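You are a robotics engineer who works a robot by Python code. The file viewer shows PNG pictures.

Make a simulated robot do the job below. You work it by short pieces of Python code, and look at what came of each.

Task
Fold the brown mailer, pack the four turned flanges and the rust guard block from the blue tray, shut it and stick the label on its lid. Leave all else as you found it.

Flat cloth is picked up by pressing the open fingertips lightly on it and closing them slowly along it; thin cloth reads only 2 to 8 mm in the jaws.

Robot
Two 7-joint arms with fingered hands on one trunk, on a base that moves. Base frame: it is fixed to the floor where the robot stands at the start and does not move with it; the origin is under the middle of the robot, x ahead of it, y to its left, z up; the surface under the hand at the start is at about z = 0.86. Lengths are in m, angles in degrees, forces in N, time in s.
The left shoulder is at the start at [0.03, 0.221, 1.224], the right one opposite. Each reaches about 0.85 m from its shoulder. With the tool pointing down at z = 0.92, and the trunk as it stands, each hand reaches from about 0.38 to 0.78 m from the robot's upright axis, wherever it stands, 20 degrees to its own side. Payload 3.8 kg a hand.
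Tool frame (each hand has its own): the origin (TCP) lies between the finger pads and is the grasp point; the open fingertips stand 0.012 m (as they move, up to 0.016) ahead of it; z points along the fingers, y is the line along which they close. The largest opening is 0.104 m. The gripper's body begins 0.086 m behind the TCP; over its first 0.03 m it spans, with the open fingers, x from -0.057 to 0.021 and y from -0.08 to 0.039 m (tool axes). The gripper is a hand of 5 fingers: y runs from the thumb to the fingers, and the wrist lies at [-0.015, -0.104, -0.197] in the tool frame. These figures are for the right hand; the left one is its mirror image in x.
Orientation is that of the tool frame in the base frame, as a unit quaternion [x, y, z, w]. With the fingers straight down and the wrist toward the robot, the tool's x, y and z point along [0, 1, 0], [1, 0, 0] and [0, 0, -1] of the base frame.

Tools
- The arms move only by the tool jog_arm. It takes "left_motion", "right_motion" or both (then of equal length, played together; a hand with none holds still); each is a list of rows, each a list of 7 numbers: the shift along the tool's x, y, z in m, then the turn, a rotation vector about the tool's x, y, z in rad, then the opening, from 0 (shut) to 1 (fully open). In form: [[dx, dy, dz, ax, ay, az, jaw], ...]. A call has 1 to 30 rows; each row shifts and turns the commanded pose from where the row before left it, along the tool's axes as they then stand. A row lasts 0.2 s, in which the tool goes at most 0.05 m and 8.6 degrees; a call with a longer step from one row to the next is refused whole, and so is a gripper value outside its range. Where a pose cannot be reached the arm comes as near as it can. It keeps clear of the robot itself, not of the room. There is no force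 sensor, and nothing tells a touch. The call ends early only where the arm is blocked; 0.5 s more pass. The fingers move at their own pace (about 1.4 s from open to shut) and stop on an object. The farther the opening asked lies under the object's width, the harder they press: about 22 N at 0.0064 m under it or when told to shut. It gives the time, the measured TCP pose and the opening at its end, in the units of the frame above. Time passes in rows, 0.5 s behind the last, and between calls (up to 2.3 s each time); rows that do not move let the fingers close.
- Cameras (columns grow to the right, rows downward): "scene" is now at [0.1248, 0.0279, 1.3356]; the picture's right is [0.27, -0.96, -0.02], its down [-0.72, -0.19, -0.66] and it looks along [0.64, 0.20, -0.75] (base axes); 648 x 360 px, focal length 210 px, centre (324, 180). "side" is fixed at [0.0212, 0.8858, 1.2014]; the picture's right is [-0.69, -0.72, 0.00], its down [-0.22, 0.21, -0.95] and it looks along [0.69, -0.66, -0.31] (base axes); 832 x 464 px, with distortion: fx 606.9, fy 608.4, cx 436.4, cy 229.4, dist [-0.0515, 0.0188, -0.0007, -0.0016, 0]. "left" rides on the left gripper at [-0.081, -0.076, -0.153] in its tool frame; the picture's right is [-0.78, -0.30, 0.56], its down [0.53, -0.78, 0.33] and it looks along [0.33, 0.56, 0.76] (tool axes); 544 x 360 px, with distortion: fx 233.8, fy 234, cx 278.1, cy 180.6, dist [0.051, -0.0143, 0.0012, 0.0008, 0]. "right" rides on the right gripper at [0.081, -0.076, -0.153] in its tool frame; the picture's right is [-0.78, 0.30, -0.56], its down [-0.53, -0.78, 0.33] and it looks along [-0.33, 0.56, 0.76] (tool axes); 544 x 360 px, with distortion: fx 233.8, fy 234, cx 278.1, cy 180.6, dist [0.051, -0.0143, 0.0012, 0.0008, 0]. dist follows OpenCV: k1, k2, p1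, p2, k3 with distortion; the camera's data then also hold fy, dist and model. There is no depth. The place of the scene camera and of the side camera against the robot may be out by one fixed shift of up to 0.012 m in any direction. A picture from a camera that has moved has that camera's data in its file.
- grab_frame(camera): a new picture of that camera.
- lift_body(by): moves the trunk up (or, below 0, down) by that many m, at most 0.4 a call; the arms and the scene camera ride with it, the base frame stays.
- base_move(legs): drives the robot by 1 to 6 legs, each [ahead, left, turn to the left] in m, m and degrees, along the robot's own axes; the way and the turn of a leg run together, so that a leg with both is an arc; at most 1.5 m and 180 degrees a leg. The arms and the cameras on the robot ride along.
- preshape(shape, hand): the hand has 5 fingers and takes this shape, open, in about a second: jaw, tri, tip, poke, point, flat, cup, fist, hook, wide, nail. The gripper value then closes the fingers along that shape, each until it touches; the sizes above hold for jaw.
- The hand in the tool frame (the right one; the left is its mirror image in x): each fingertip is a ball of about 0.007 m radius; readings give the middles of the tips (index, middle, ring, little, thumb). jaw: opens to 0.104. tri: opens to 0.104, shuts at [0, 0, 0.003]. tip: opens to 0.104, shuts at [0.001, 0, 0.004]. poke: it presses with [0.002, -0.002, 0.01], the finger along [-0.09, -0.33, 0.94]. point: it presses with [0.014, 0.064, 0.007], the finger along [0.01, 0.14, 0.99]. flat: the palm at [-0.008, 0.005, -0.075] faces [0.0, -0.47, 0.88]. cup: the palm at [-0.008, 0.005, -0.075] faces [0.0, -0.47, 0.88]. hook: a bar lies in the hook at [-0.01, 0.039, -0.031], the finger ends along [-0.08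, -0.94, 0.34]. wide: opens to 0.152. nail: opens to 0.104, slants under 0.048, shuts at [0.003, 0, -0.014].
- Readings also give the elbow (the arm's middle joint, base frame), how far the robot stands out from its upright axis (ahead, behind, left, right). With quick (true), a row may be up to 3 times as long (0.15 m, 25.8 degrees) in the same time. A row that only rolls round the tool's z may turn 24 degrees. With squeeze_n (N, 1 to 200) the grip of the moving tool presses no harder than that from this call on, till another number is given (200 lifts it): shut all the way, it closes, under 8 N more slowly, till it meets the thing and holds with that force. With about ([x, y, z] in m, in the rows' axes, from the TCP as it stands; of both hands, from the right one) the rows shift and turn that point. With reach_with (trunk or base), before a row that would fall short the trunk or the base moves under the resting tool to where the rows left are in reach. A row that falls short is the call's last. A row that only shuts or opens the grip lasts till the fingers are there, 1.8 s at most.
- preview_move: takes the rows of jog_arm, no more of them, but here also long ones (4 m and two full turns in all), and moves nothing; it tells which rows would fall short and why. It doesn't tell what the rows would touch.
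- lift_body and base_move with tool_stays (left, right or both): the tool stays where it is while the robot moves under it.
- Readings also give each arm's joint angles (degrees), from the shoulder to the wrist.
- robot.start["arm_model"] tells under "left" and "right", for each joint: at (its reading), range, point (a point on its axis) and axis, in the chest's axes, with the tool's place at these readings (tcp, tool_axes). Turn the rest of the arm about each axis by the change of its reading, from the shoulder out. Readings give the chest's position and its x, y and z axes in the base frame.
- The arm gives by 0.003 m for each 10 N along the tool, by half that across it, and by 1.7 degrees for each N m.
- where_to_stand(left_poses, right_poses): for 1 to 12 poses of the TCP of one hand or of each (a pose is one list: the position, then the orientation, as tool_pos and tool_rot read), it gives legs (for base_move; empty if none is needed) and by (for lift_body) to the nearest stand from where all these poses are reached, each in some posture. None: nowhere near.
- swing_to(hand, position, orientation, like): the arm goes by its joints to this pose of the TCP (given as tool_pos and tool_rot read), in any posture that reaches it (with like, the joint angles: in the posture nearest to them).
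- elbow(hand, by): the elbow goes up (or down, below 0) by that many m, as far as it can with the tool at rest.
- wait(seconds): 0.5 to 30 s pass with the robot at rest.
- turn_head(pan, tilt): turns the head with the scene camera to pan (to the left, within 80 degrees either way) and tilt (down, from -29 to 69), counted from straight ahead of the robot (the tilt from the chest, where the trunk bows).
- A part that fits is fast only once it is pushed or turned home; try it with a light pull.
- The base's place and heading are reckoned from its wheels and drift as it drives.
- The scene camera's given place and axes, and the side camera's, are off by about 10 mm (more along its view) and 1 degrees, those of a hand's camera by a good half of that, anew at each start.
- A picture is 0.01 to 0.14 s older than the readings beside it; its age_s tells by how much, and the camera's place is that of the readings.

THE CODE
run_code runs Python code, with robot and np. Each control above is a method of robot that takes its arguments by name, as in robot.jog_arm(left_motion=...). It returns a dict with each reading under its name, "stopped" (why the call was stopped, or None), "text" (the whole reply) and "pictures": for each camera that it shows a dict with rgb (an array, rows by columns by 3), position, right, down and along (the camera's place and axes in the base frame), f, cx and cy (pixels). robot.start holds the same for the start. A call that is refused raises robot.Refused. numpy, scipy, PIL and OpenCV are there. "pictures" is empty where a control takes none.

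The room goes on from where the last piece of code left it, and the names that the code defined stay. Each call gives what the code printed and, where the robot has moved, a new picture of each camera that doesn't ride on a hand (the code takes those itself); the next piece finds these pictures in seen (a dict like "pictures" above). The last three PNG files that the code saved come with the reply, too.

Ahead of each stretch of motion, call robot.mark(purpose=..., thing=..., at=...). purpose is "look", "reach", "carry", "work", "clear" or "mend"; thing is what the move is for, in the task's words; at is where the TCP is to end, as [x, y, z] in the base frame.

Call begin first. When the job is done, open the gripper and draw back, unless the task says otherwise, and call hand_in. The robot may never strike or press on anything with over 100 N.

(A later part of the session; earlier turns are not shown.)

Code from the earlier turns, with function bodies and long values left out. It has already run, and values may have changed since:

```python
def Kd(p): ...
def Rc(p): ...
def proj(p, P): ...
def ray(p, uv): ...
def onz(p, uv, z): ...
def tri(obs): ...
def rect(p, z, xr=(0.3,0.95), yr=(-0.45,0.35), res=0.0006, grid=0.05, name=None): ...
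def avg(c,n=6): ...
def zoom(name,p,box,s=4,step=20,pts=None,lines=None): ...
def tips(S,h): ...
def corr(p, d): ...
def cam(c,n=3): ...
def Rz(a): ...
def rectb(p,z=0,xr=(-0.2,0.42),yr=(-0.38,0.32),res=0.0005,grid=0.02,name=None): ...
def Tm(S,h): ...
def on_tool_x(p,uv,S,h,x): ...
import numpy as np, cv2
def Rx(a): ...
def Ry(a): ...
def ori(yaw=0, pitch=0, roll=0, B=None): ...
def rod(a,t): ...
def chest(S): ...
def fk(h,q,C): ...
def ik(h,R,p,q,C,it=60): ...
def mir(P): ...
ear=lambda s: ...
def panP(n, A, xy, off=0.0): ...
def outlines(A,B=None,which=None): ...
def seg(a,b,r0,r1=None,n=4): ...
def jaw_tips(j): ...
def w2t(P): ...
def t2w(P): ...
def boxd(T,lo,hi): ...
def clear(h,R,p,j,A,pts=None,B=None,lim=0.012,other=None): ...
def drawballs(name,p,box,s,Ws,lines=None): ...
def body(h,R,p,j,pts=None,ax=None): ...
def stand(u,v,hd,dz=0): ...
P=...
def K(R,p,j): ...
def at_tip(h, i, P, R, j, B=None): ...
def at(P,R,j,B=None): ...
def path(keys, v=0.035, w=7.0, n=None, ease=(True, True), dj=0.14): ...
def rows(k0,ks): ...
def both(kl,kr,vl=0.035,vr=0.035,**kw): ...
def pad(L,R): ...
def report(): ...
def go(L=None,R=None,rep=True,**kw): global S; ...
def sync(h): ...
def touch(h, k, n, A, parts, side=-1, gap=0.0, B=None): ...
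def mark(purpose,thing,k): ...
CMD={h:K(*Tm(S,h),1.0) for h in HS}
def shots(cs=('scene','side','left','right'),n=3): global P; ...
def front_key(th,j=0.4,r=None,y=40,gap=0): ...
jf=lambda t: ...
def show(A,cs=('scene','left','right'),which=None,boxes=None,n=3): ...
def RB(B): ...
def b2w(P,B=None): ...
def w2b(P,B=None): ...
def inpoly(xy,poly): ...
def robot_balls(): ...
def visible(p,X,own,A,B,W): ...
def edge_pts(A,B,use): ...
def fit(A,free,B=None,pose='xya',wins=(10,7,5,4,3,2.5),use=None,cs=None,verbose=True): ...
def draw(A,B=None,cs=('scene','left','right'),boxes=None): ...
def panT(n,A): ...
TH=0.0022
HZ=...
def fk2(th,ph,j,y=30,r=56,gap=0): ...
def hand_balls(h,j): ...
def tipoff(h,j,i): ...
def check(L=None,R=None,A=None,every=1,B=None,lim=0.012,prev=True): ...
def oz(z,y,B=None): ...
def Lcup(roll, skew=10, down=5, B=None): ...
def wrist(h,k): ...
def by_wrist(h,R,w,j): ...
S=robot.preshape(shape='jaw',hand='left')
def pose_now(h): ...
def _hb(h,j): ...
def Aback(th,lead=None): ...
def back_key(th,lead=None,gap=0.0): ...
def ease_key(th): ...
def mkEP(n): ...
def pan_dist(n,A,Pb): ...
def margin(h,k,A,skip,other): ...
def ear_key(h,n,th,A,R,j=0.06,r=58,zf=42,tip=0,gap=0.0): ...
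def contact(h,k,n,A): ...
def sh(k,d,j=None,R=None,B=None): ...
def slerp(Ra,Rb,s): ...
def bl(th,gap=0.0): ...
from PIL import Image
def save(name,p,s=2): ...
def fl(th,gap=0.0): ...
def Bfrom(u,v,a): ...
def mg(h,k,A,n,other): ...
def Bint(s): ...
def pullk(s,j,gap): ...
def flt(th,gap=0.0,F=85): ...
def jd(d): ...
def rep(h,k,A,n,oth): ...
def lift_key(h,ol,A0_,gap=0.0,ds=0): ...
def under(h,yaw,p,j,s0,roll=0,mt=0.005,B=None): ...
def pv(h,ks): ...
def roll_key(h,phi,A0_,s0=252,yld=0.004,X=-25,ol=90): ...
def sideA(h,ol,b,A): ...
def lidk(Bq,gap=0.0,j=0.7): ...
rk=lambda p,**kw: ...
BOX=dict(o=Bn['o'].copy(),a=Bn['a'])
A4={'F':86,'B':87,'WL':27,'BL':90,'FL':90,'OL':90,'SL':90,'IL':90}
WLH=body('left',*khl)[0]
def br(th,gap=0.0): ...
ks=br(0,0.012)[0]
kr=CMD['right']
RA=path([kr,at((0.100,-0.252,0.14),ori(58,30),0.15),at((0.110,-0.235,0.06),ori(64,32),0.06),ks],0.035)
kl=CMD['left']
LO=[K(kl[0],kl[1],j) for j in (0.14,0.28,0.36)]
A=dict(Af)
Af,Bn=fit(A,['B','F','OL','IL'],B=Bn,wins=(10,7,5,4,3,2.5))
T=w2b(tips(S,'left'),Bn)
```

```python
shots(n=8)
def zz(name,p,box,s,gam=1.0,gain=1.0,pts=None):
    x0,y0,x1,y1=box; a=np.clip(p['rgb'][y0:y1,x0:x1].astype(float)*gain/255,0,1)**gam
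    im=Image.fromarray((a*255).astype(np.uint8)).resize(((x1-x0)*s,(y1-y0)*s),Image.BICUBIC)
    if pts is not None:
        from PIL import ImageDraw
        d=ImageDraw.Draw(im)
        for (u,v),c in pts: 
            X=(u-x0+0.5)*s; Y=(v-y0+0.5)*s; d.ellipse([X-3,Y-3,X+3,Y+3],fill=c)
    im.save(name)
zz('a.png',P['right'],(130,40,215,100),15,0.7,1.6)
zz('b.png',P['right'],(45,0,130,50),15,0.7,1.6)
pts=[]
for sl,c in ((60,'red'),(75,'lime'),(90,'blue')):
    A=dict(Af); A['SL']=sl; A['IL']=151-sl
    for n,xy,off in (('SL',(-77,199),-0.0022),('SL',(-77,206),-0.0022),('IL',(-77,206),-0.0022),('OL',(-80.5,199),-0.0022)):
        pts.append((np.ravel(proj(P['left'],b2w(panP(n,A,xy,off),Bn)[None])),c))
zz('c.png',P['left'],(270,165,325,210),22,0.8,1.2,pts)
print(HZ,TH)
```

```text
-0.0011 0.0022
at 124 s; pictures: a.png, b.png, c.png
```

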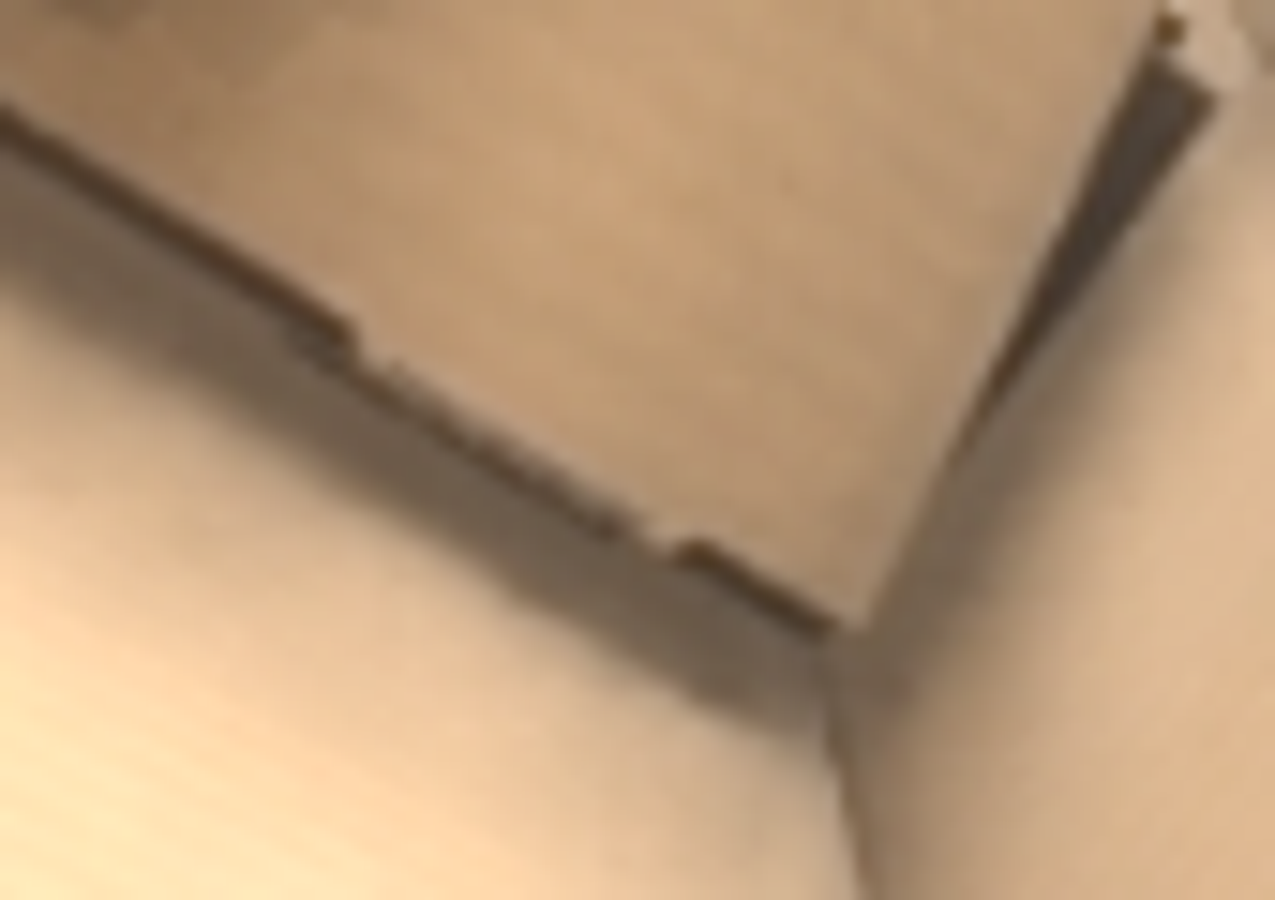

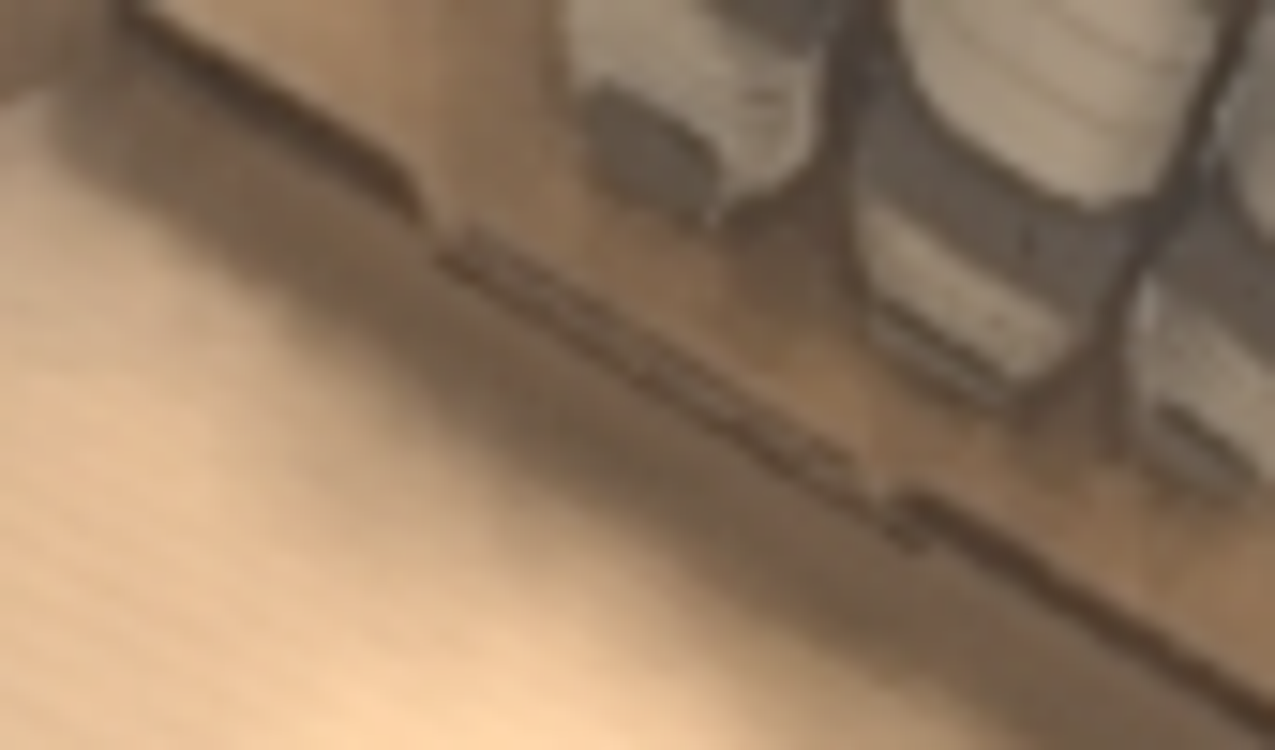

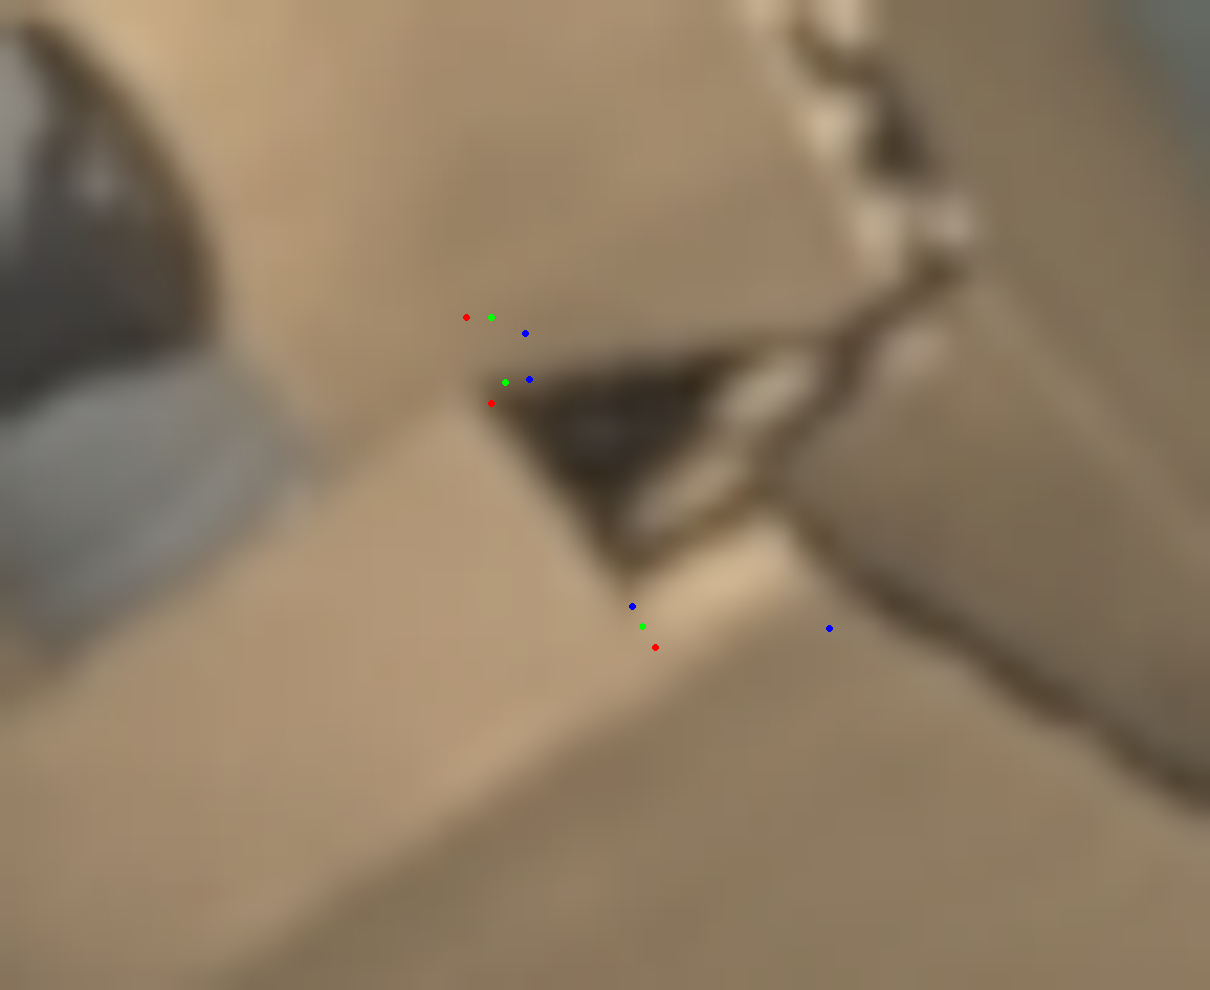

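```python
BOX=dict(o=Bn['o'].copy(),a=Bn['a'])
A4={'F':85.5,'B':83.7,'WL':22,'BL':90,'FL':90,'OL':90,'SL':90,'IL':90}
Rw=ori(-90,0)
kl=CMD['left']; print((w2b(kl[1])*1000).round(0))
def wk(Y,z,j,X=-0.034): return at((X,Y+0.0015,z-0.0025),Rw,j)
L2=path([kl,wk(0.113,0.027,0.26),wk(0.116,0.023,0.18),wk(0.117,0.022,0.15)],n=4)
mark('mend','left side wall of the brown mailer, its tabs pressed home',wk(0.1195,0.02,0.07))
go(L2)
def look_tabs(tag='a.png'):
    global Af,Bn
    shots(n=4); print(S['left_fingertips'])
    zz(tag,P['right'],(40,0,230,110),7,0.7,1.6)
look_tabs()
A=dict(A4); A['SL']=86; A['IL']=86
Af,Bn=fit(A,['B','F','OL','IL'],B=BOX,wins=(7,5,4,3,2.5)); print((w2b(tips(S,'left'),Bn)*1000).round(1))
```

```text
[-38. 112.  31.]
left box [-33.  114.6  23. ] off cmd (box axes, mm) [ 1.  -3.9  3.5] 0.4 deg w 0.0214 [99.8, 42.7, -125.0, 73.2, -32.1, 54.5, 88.8] elbow [-0.07  0.54  0.37]
right box [ 112.4 -198.    32.3] off cmd (box axes, mm) [-0.5 -2.5  0.8] 0.2 deg w 0.0061 [49.5, 13.5, -11.6, 44.2, 85.3, -67.4, -82.5] elbow [-0.27 -0.12  0.18]
t 125.5 stopped None chest [-0.0097, -0.0014, 1.2262] [0.0024, -0.0018, -0.0]
[[-0.0045, 0.0138, 0.0021], [0.0104, 0.0153, 0.0017], [0.0282, 0.0156, -0.0003], [0.0432, 0.0168, -0.012], [-0.0017, -0.0049, -0.0019]]
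fit table [115.2 139.6   2.2] a -2.6 p 0.0 r 0.0 B=84.1(0.1) F=85.5(0.2) OL=89.9(0.3) IL=86.3(1.6) n [668, 429, 368, 405] med 0.61
[[-40.7 108.4  21. ]
 [-25.8 106.8  21.4]
 [ -8.  106.4  23.5]
 [  7.  105.2  35.2]
 [-37.8 127.1  24.9]]
at 125 s; pictures: scene, side, a.png
```

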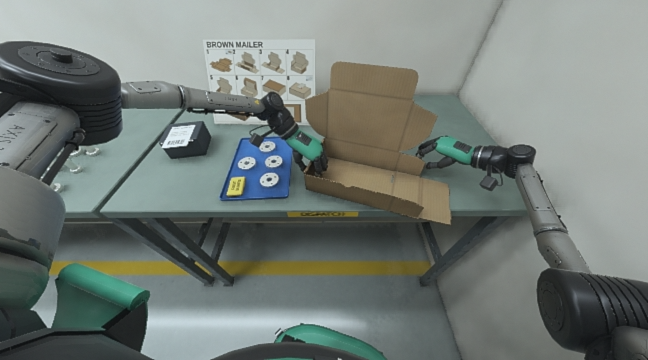

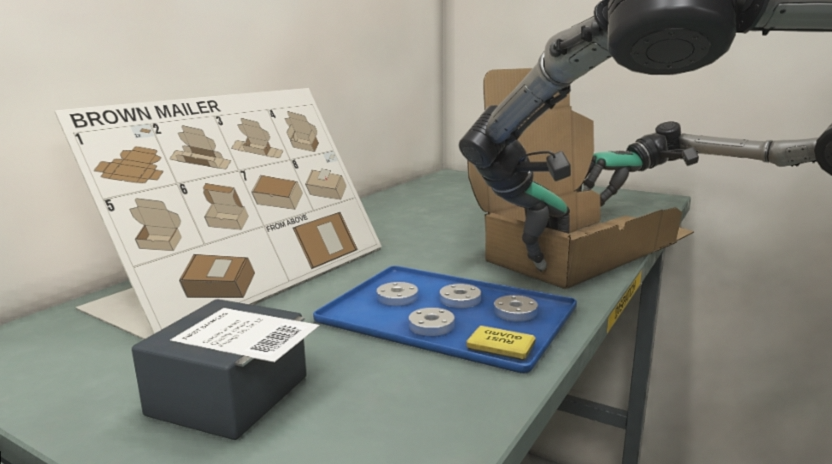

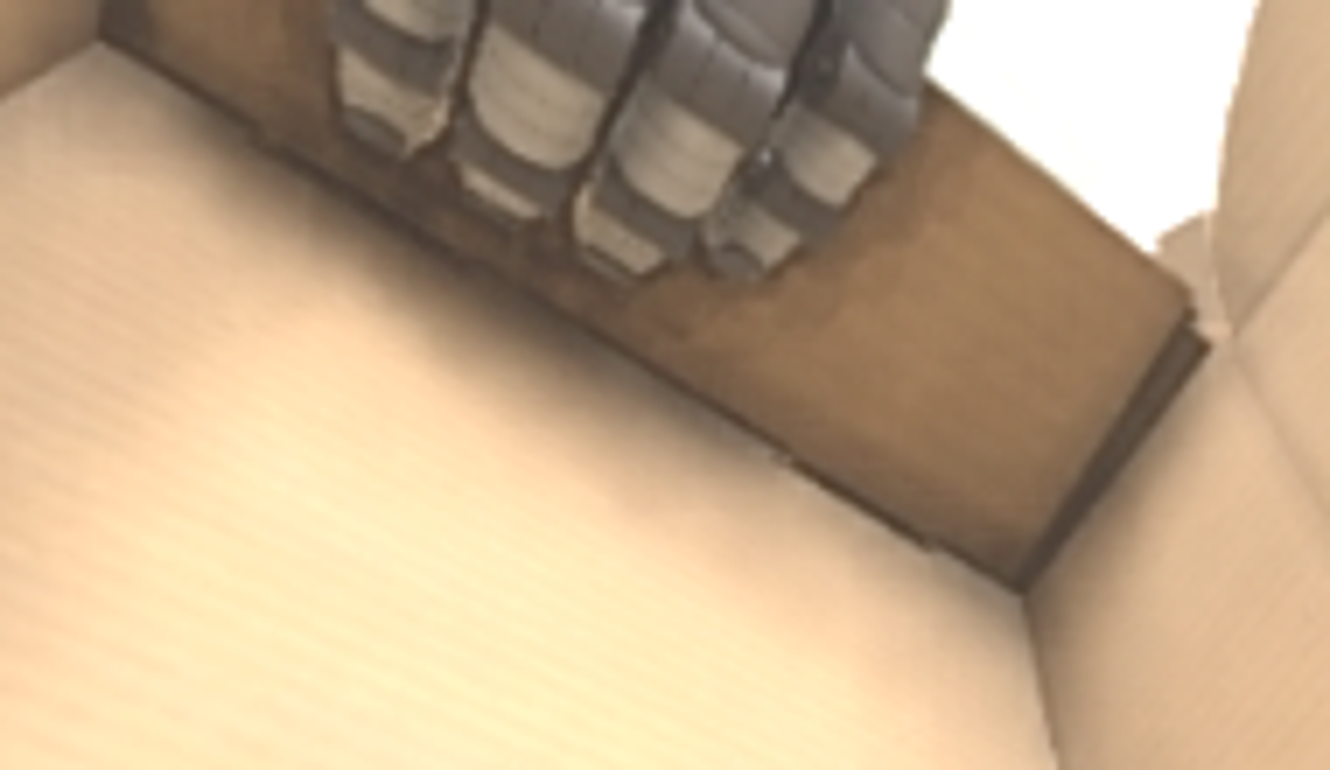

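```python
shots(n=10)
A=dict(A4); A['SL']=89; A['IL']=89; A['OL']=90
Af,Bn=fit(A,['B','F'],B=Bn,wins=(4,3,2.5))
pts=[]
for X in (27,28,56,57,73):
    pts.append((np.ravel(proj(P['right'],b2w(panP('IL',A,(X,278.5 if X in(27,57,73) else 281),-0.0022),Bn)[None])),'lime'))
for X in (26,58):
    for Y in (114,119): pts.append((np.ravel(proj(P['right'],b2w(np.array([X/1000,Y/1000,0]),Bn)[None])),'red'))
zz('a.png',P['right'],(140,50,200,95),22,0.7,1.6,pts)
zz('b.png',P['right'],(140,50,200,95),22,0.7,1.6)
zz('c.png',P['right'],(130,140,200,185),18,0.8,1.1,[(np.ravel(proj(P['right'],b2w(np.array([X/1000,-Y/1000,0]),Bn)[None])),'red') for X in (26,58) for Y in (114,119)])
```

```text
fit table [115.1 139.    2.2] a -2.6 p 0.0 r 0.0 B=84.0(0.1) F=85.4(0.2) n [664, 427, 365, 435] med 0.63
at 125 s; pictures: a.png, b.png, c.png
```

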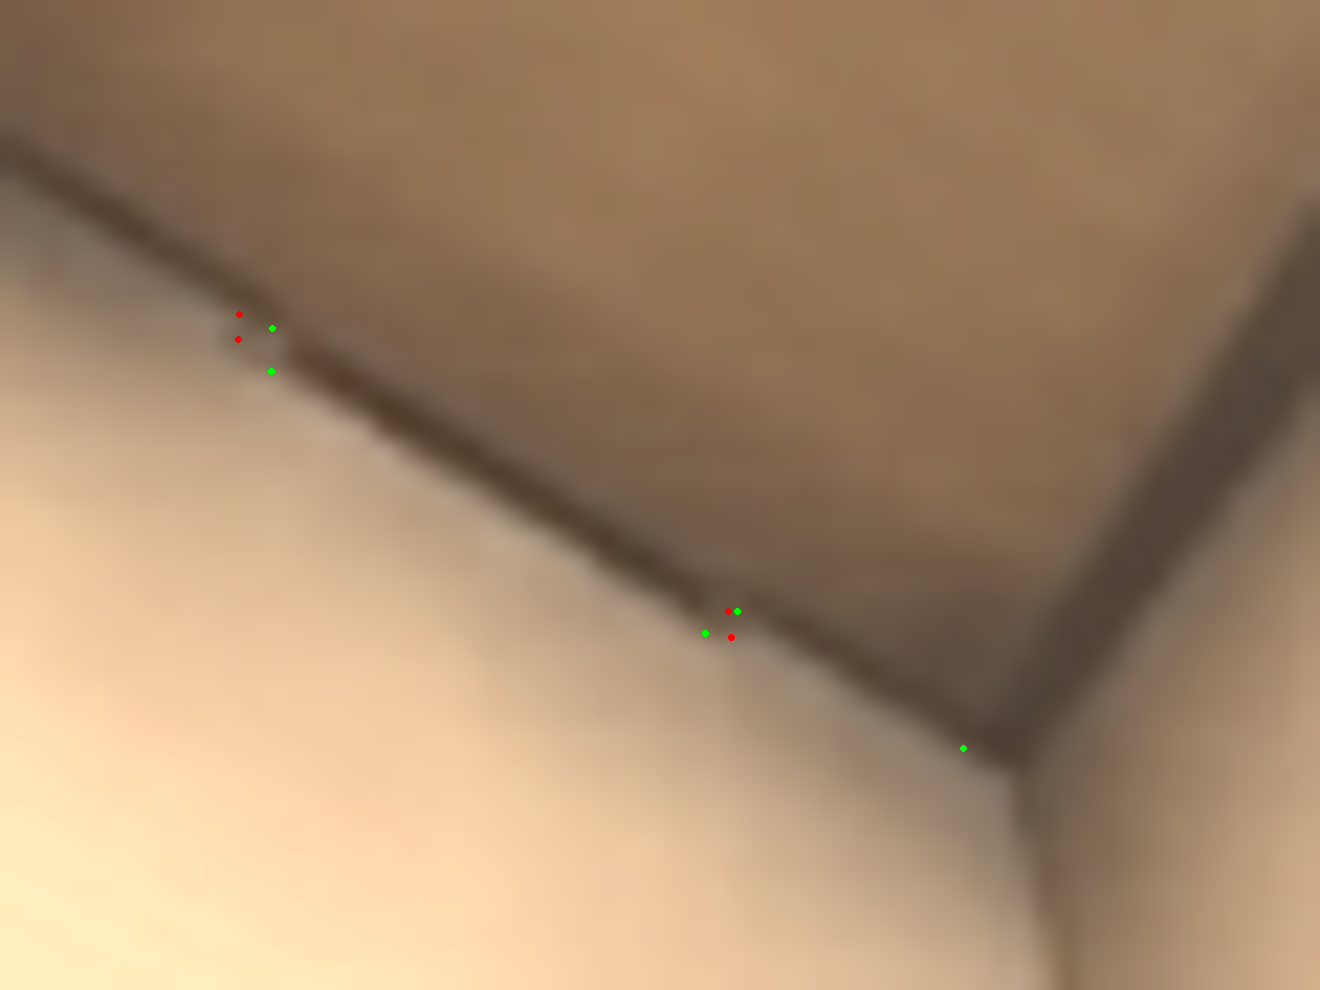

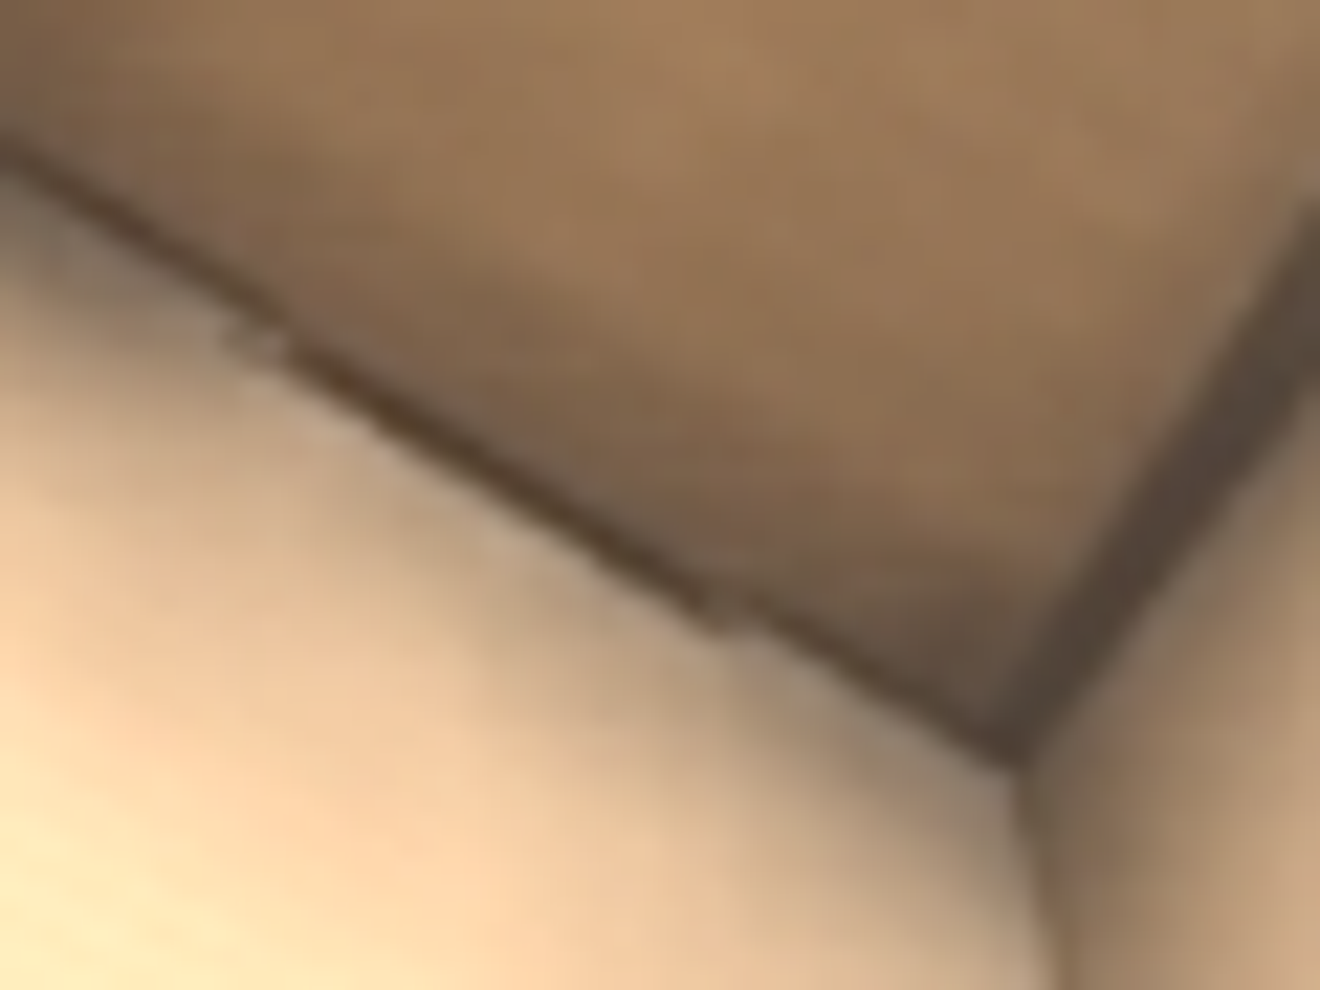

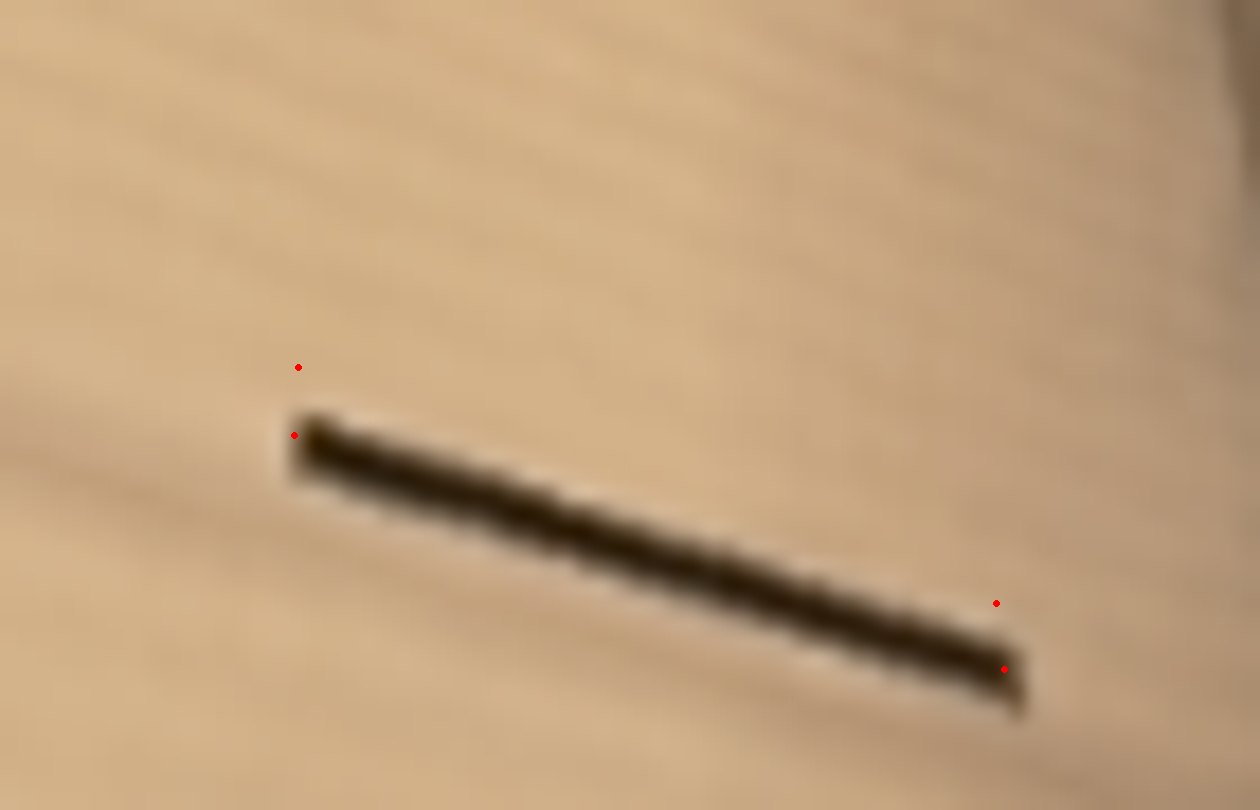

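```python
BOX=dict(o=Bn['o'].copy(),a=Bn['a'])
k=CMD['left']
go([K(k[0],k[1],0.08)]*3)
look_tabs()
zz('b.png',P['right'],(140,50,200,95),22,0.7,1.6)
A=dict(A4)
Af,Bn=fit(A,['B','F','OL'],B=BOX,wins=(5,4,3,2.5)); print((w2b(tips(S,'left'),Bn)*1000).round(1))
```

```text
left box [-37.2 123.5  23.9] off cmd (box axes, mm) [-0.2 -3.3  4.4] 0.5 deg w 0.0147 [99.9, 42.7, -125.0, 73.1, -32.1, 54.6, 88.8] elbow [-0.07  0.54  0.37]
right box [ 108.3 -190.2   32.3] off cmd (box axes, mm) [-0.4 -2.5  0.8] 0.2 deg w 0.0061 [49.5, 13.5, -11.6, 44.2, 85.3, -67.4, -82.5] elbow [-0.27 -0.12  0.18]
t 126.4 stopped None chest [-0.0097, -0.0015, 1.2262] [0.0024, -0.0018, -0.0]
[[-0.0059, 0.0134, 0.0027], [0.0111, 0.0147, 0.004], [0.0271, 0.0138, -0.0001], [0.0424, 0.0134, -0.0118], [-0.001, -0.0058, -0.0005]]
fit table [115.6 138.6   2.2] a -2.2 p 0.0 r 0.0 B=83.8(0.1) F=85.3(0.2) OL=88.2(0.3) n [669, 401, 370, 443] med 0.57
[[-43.1 110.6  21.3]
 [-26.1 109.1  20. ]
 [-10.1 109.8  24.1]
 [  5.2 110.   35.9]
 [-37.9 129.8  24.4]]
at 126 s; pictures: scene, side, a.png, b.png
```

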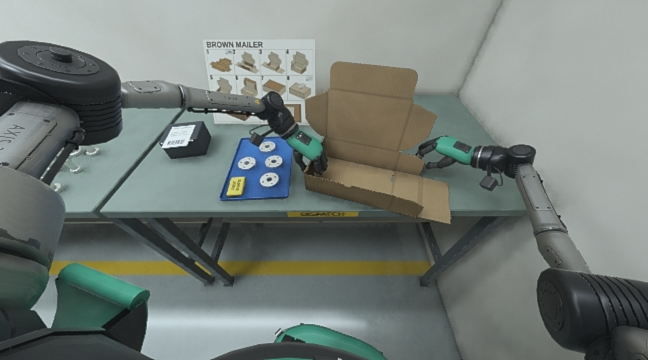

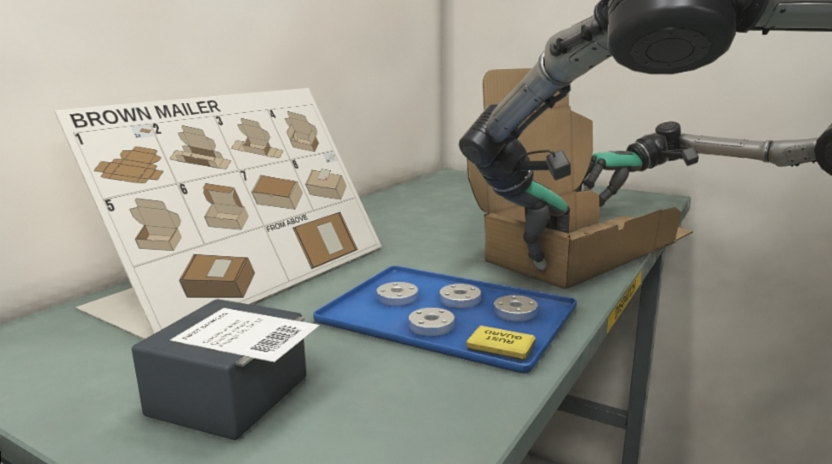

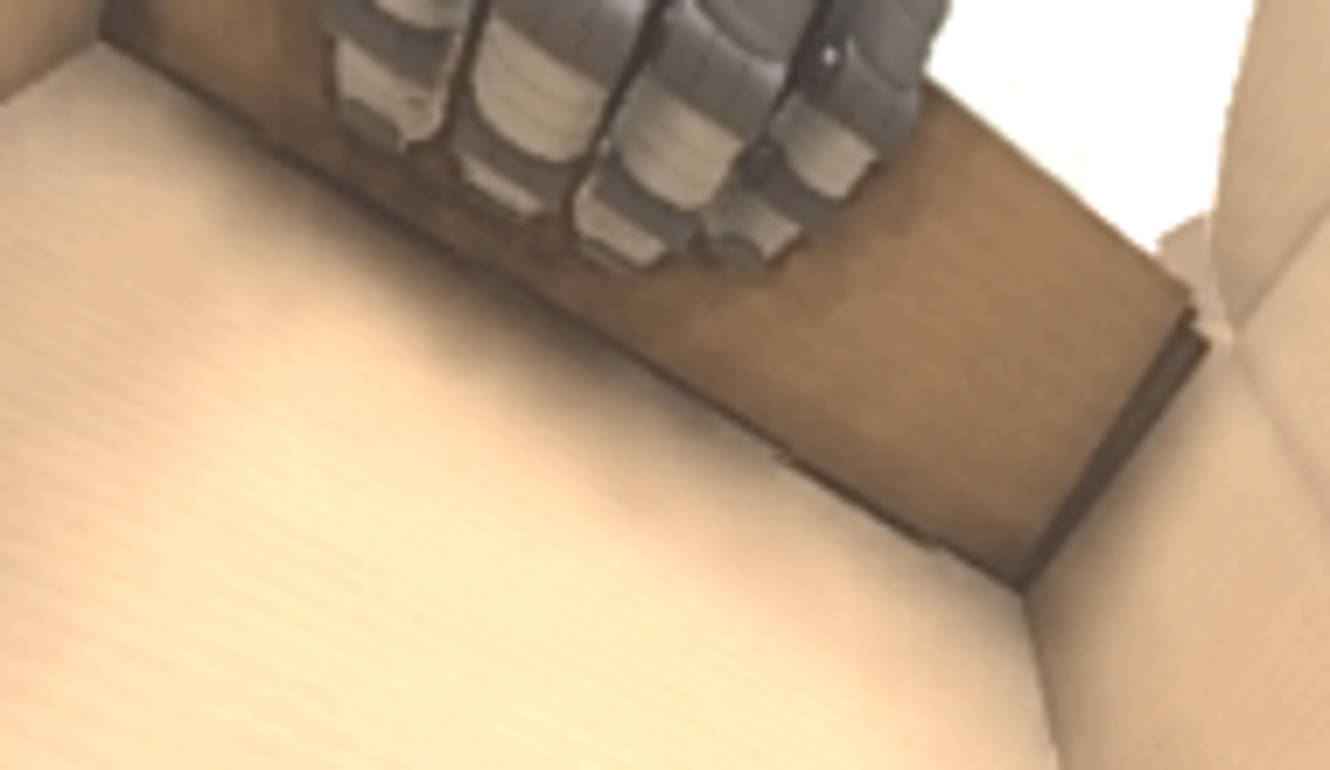

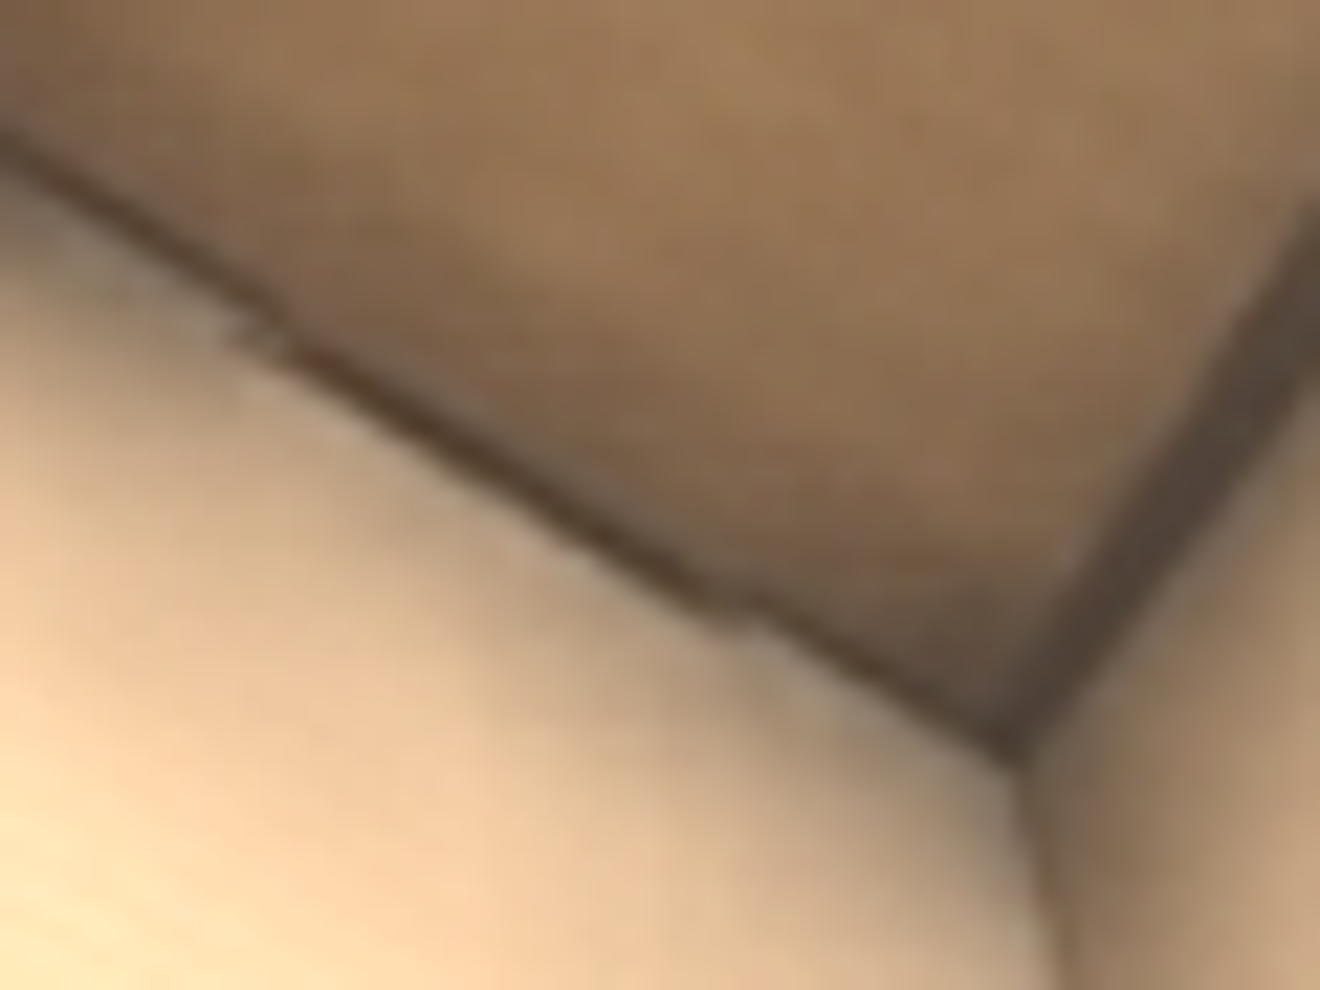

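```python
k=CMD['left']
go([K(k[0],k[1],j) for j in (0.13,0.17,0.21,0.25)])
look_tabs()
zz('b.png',P['right'],(140,50,200,95),22,0.7,1.6)
A=dict(A4); A['SL']=86; A['IL']=86
Af,Bn=fit(A,['B','F','OL','IL'],B=BOX,wins=(7,5,4,3,2.5)); print((w2b(tips(S,'left'),Bn)*1000).round(1))
```

```text
left box [-37.8 125.2  22.3] off cmd (box axes, mm) [-0.8 -1.6  2.8] 0.3 deg w 0.0251 [99.8, 42.7, -125.1, 73.1, -32.2, 54.4, 88.8] elbow [-0.07  0.54  0.37]
right box [ 108.6 -189.8   32.2] off cmd (box axes, mm) [-0.1 -2.1  0.7] 0.2 deg w 0.0061 [49.5, 13.5, -11.6, 44.2, 85.3, -67.4, -82.4] elbow [-0.27 -0.12  0.18]
t 128.3 stopped None chest [-0.0093, -0.0009, 1.2262] [0.0024, -0.0018, -0.0]
[[-0.0056, 0.0197, 0.0045], [0.0107, 0.0188, 0.0033], [0.0267, 0.0186, -0.0003], [0.042, 0.0191, -0.0112], [0.0001, -0.0114, 0.0008]]
fit table [117.  143.2   2.2] a -2.0 p 0.0 r 0.0 B=83.4(0.1) F=85.3(0.2) OL=87.3(0.3) IL=78.4(2.5) n [672, 389, 364, 382] med 0.50
[[-42.9 101.3  17.9]
 [-26.6 101.9  19.1]
 [-10.6 101.9  22.7]
 [  4.6 101.1  33.7]
 [-36.7 132.3  21.5]]
at 128 s; pictures: scene, side, a.png, b.png
```

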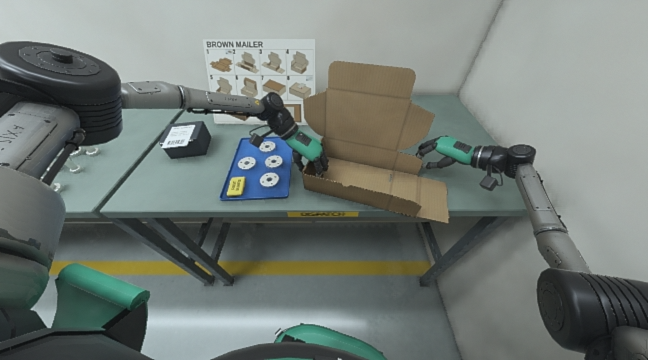

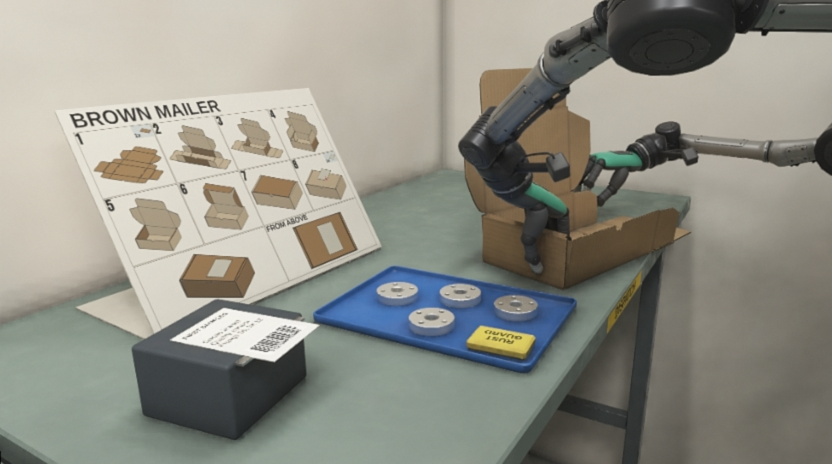

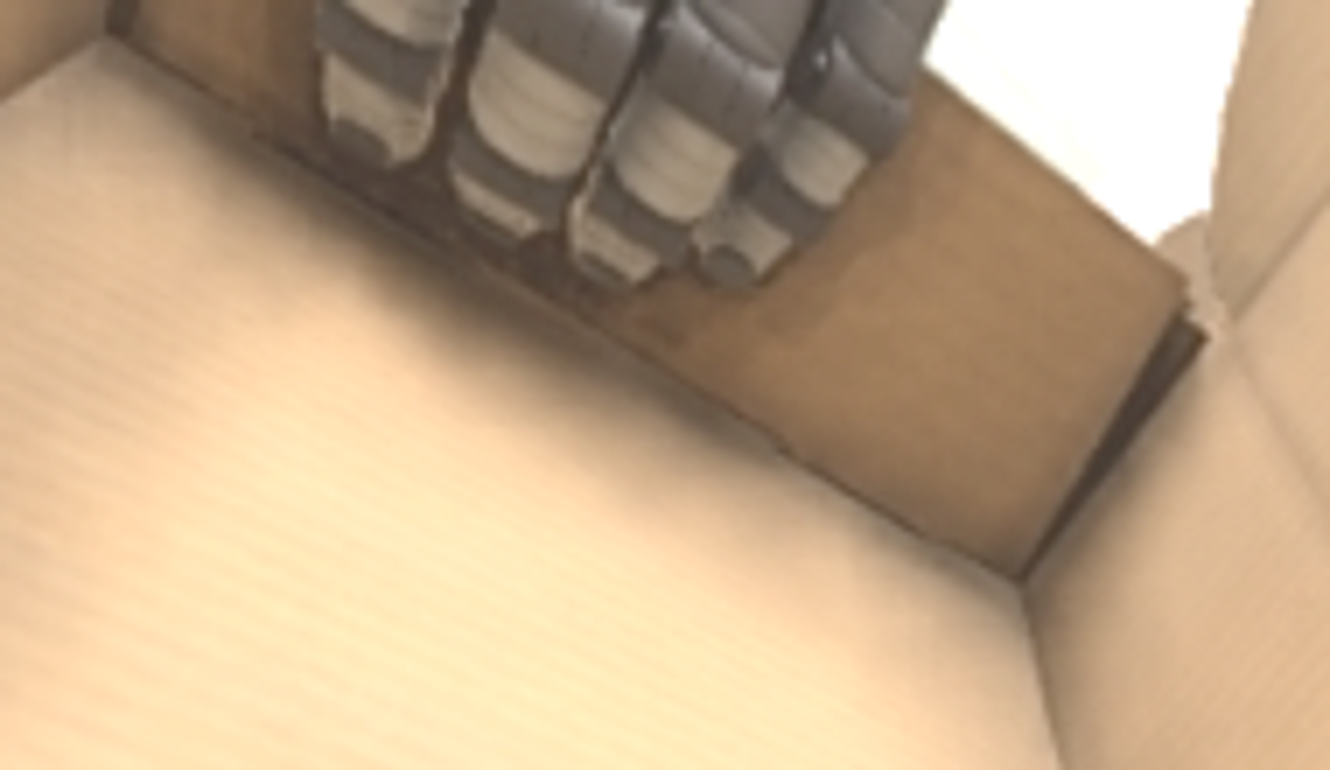

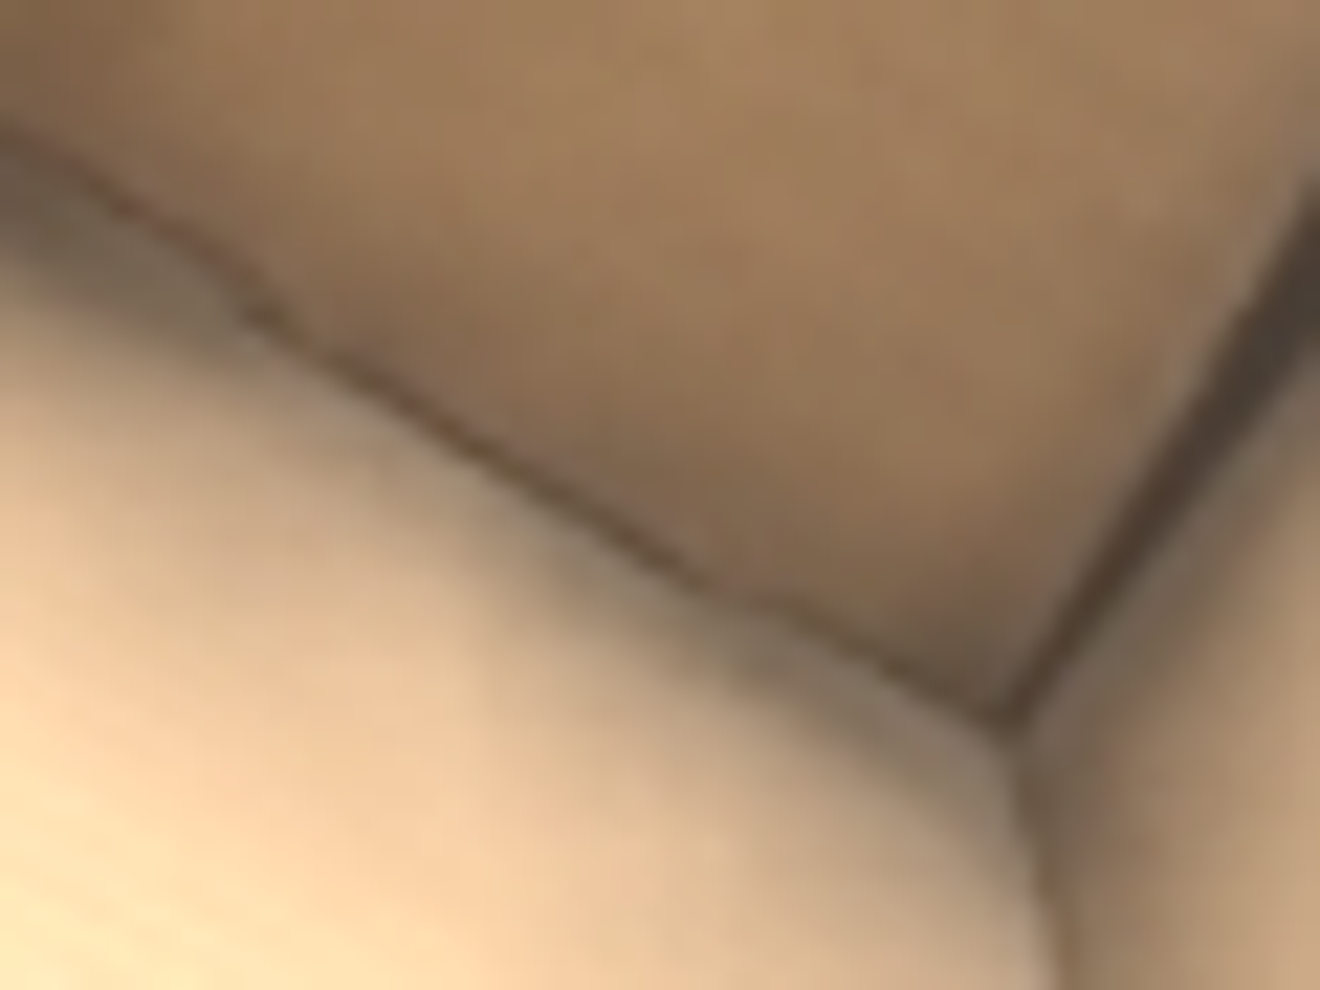

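```python
shots(n=10)
A=dict(Af); A['SL']=84; A['IL']=84
A1_,B1_=fit(A,['B','F','OL','IL','SL'],B=Bn,wins=(4,3,2.5,2))
def pp(c,n,A,xy,off,B): return np.ravel(proj(P[c],b2w(panP(n,A,xy,off),B)[None]))
tot=A1_['SL']+A1_['IL']
pr=[];pl=[]
for sl,c in ((55,'red'),(70,'yellow'),(85,'blue')):
    A=dict(A1_); A['SL']=sl; A['IL']=tot-sl
    for xy in ((77,206),(73.5,278.5),(57,278.5),(40,206)): pr.append((pp('right','IL',A,xy,-0.0022,B1_),c))
    for n,xy in (('SL',(-77,207.1)),('SL',(-60,207.1)),('SL',(-77,200))): pl.append((pp('left',n,A,xy,-0.0022,B1_),c))
for n,xy,off in (('B',(154.5,111.5),0),('B',(154.5,119.4),0),('B',(80.6,100),0),('B',(80.6,80),0),('B',(154.5,90),0)): pr.append((pp('right',n,A1_,xy,off,B1_),'lime'))
for n,xy,off in (('OL',(-80.5,200.1),-0.0022),('OL',(-80.5,200.1),0),('OL',(-80.5,170),-0.0022),('F',(-155,100),0),('F',(-155,100),-0.0022)): pl.append((pp('left',n,A1_,xy,off,B1_),'lime'))
zz('a.png',P['right'],(150,10,235,100),13,0.7,1.4,pr)
zz('b.png',P['left'],(262,140,327,200),20,0.8,1.2,pl)
```

```text
fit table [117.  143.3   2.2] a -2.0 p 0.0 r 0.0 B=83.3(0.1) F=85.4(0.1) OL=88.2(0.3) IL=100.6(3.6) SL=63.4(2.2) n [670, 398, 352, 381] med 0.49
at 128 s; pictures: a.png, b.png
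```

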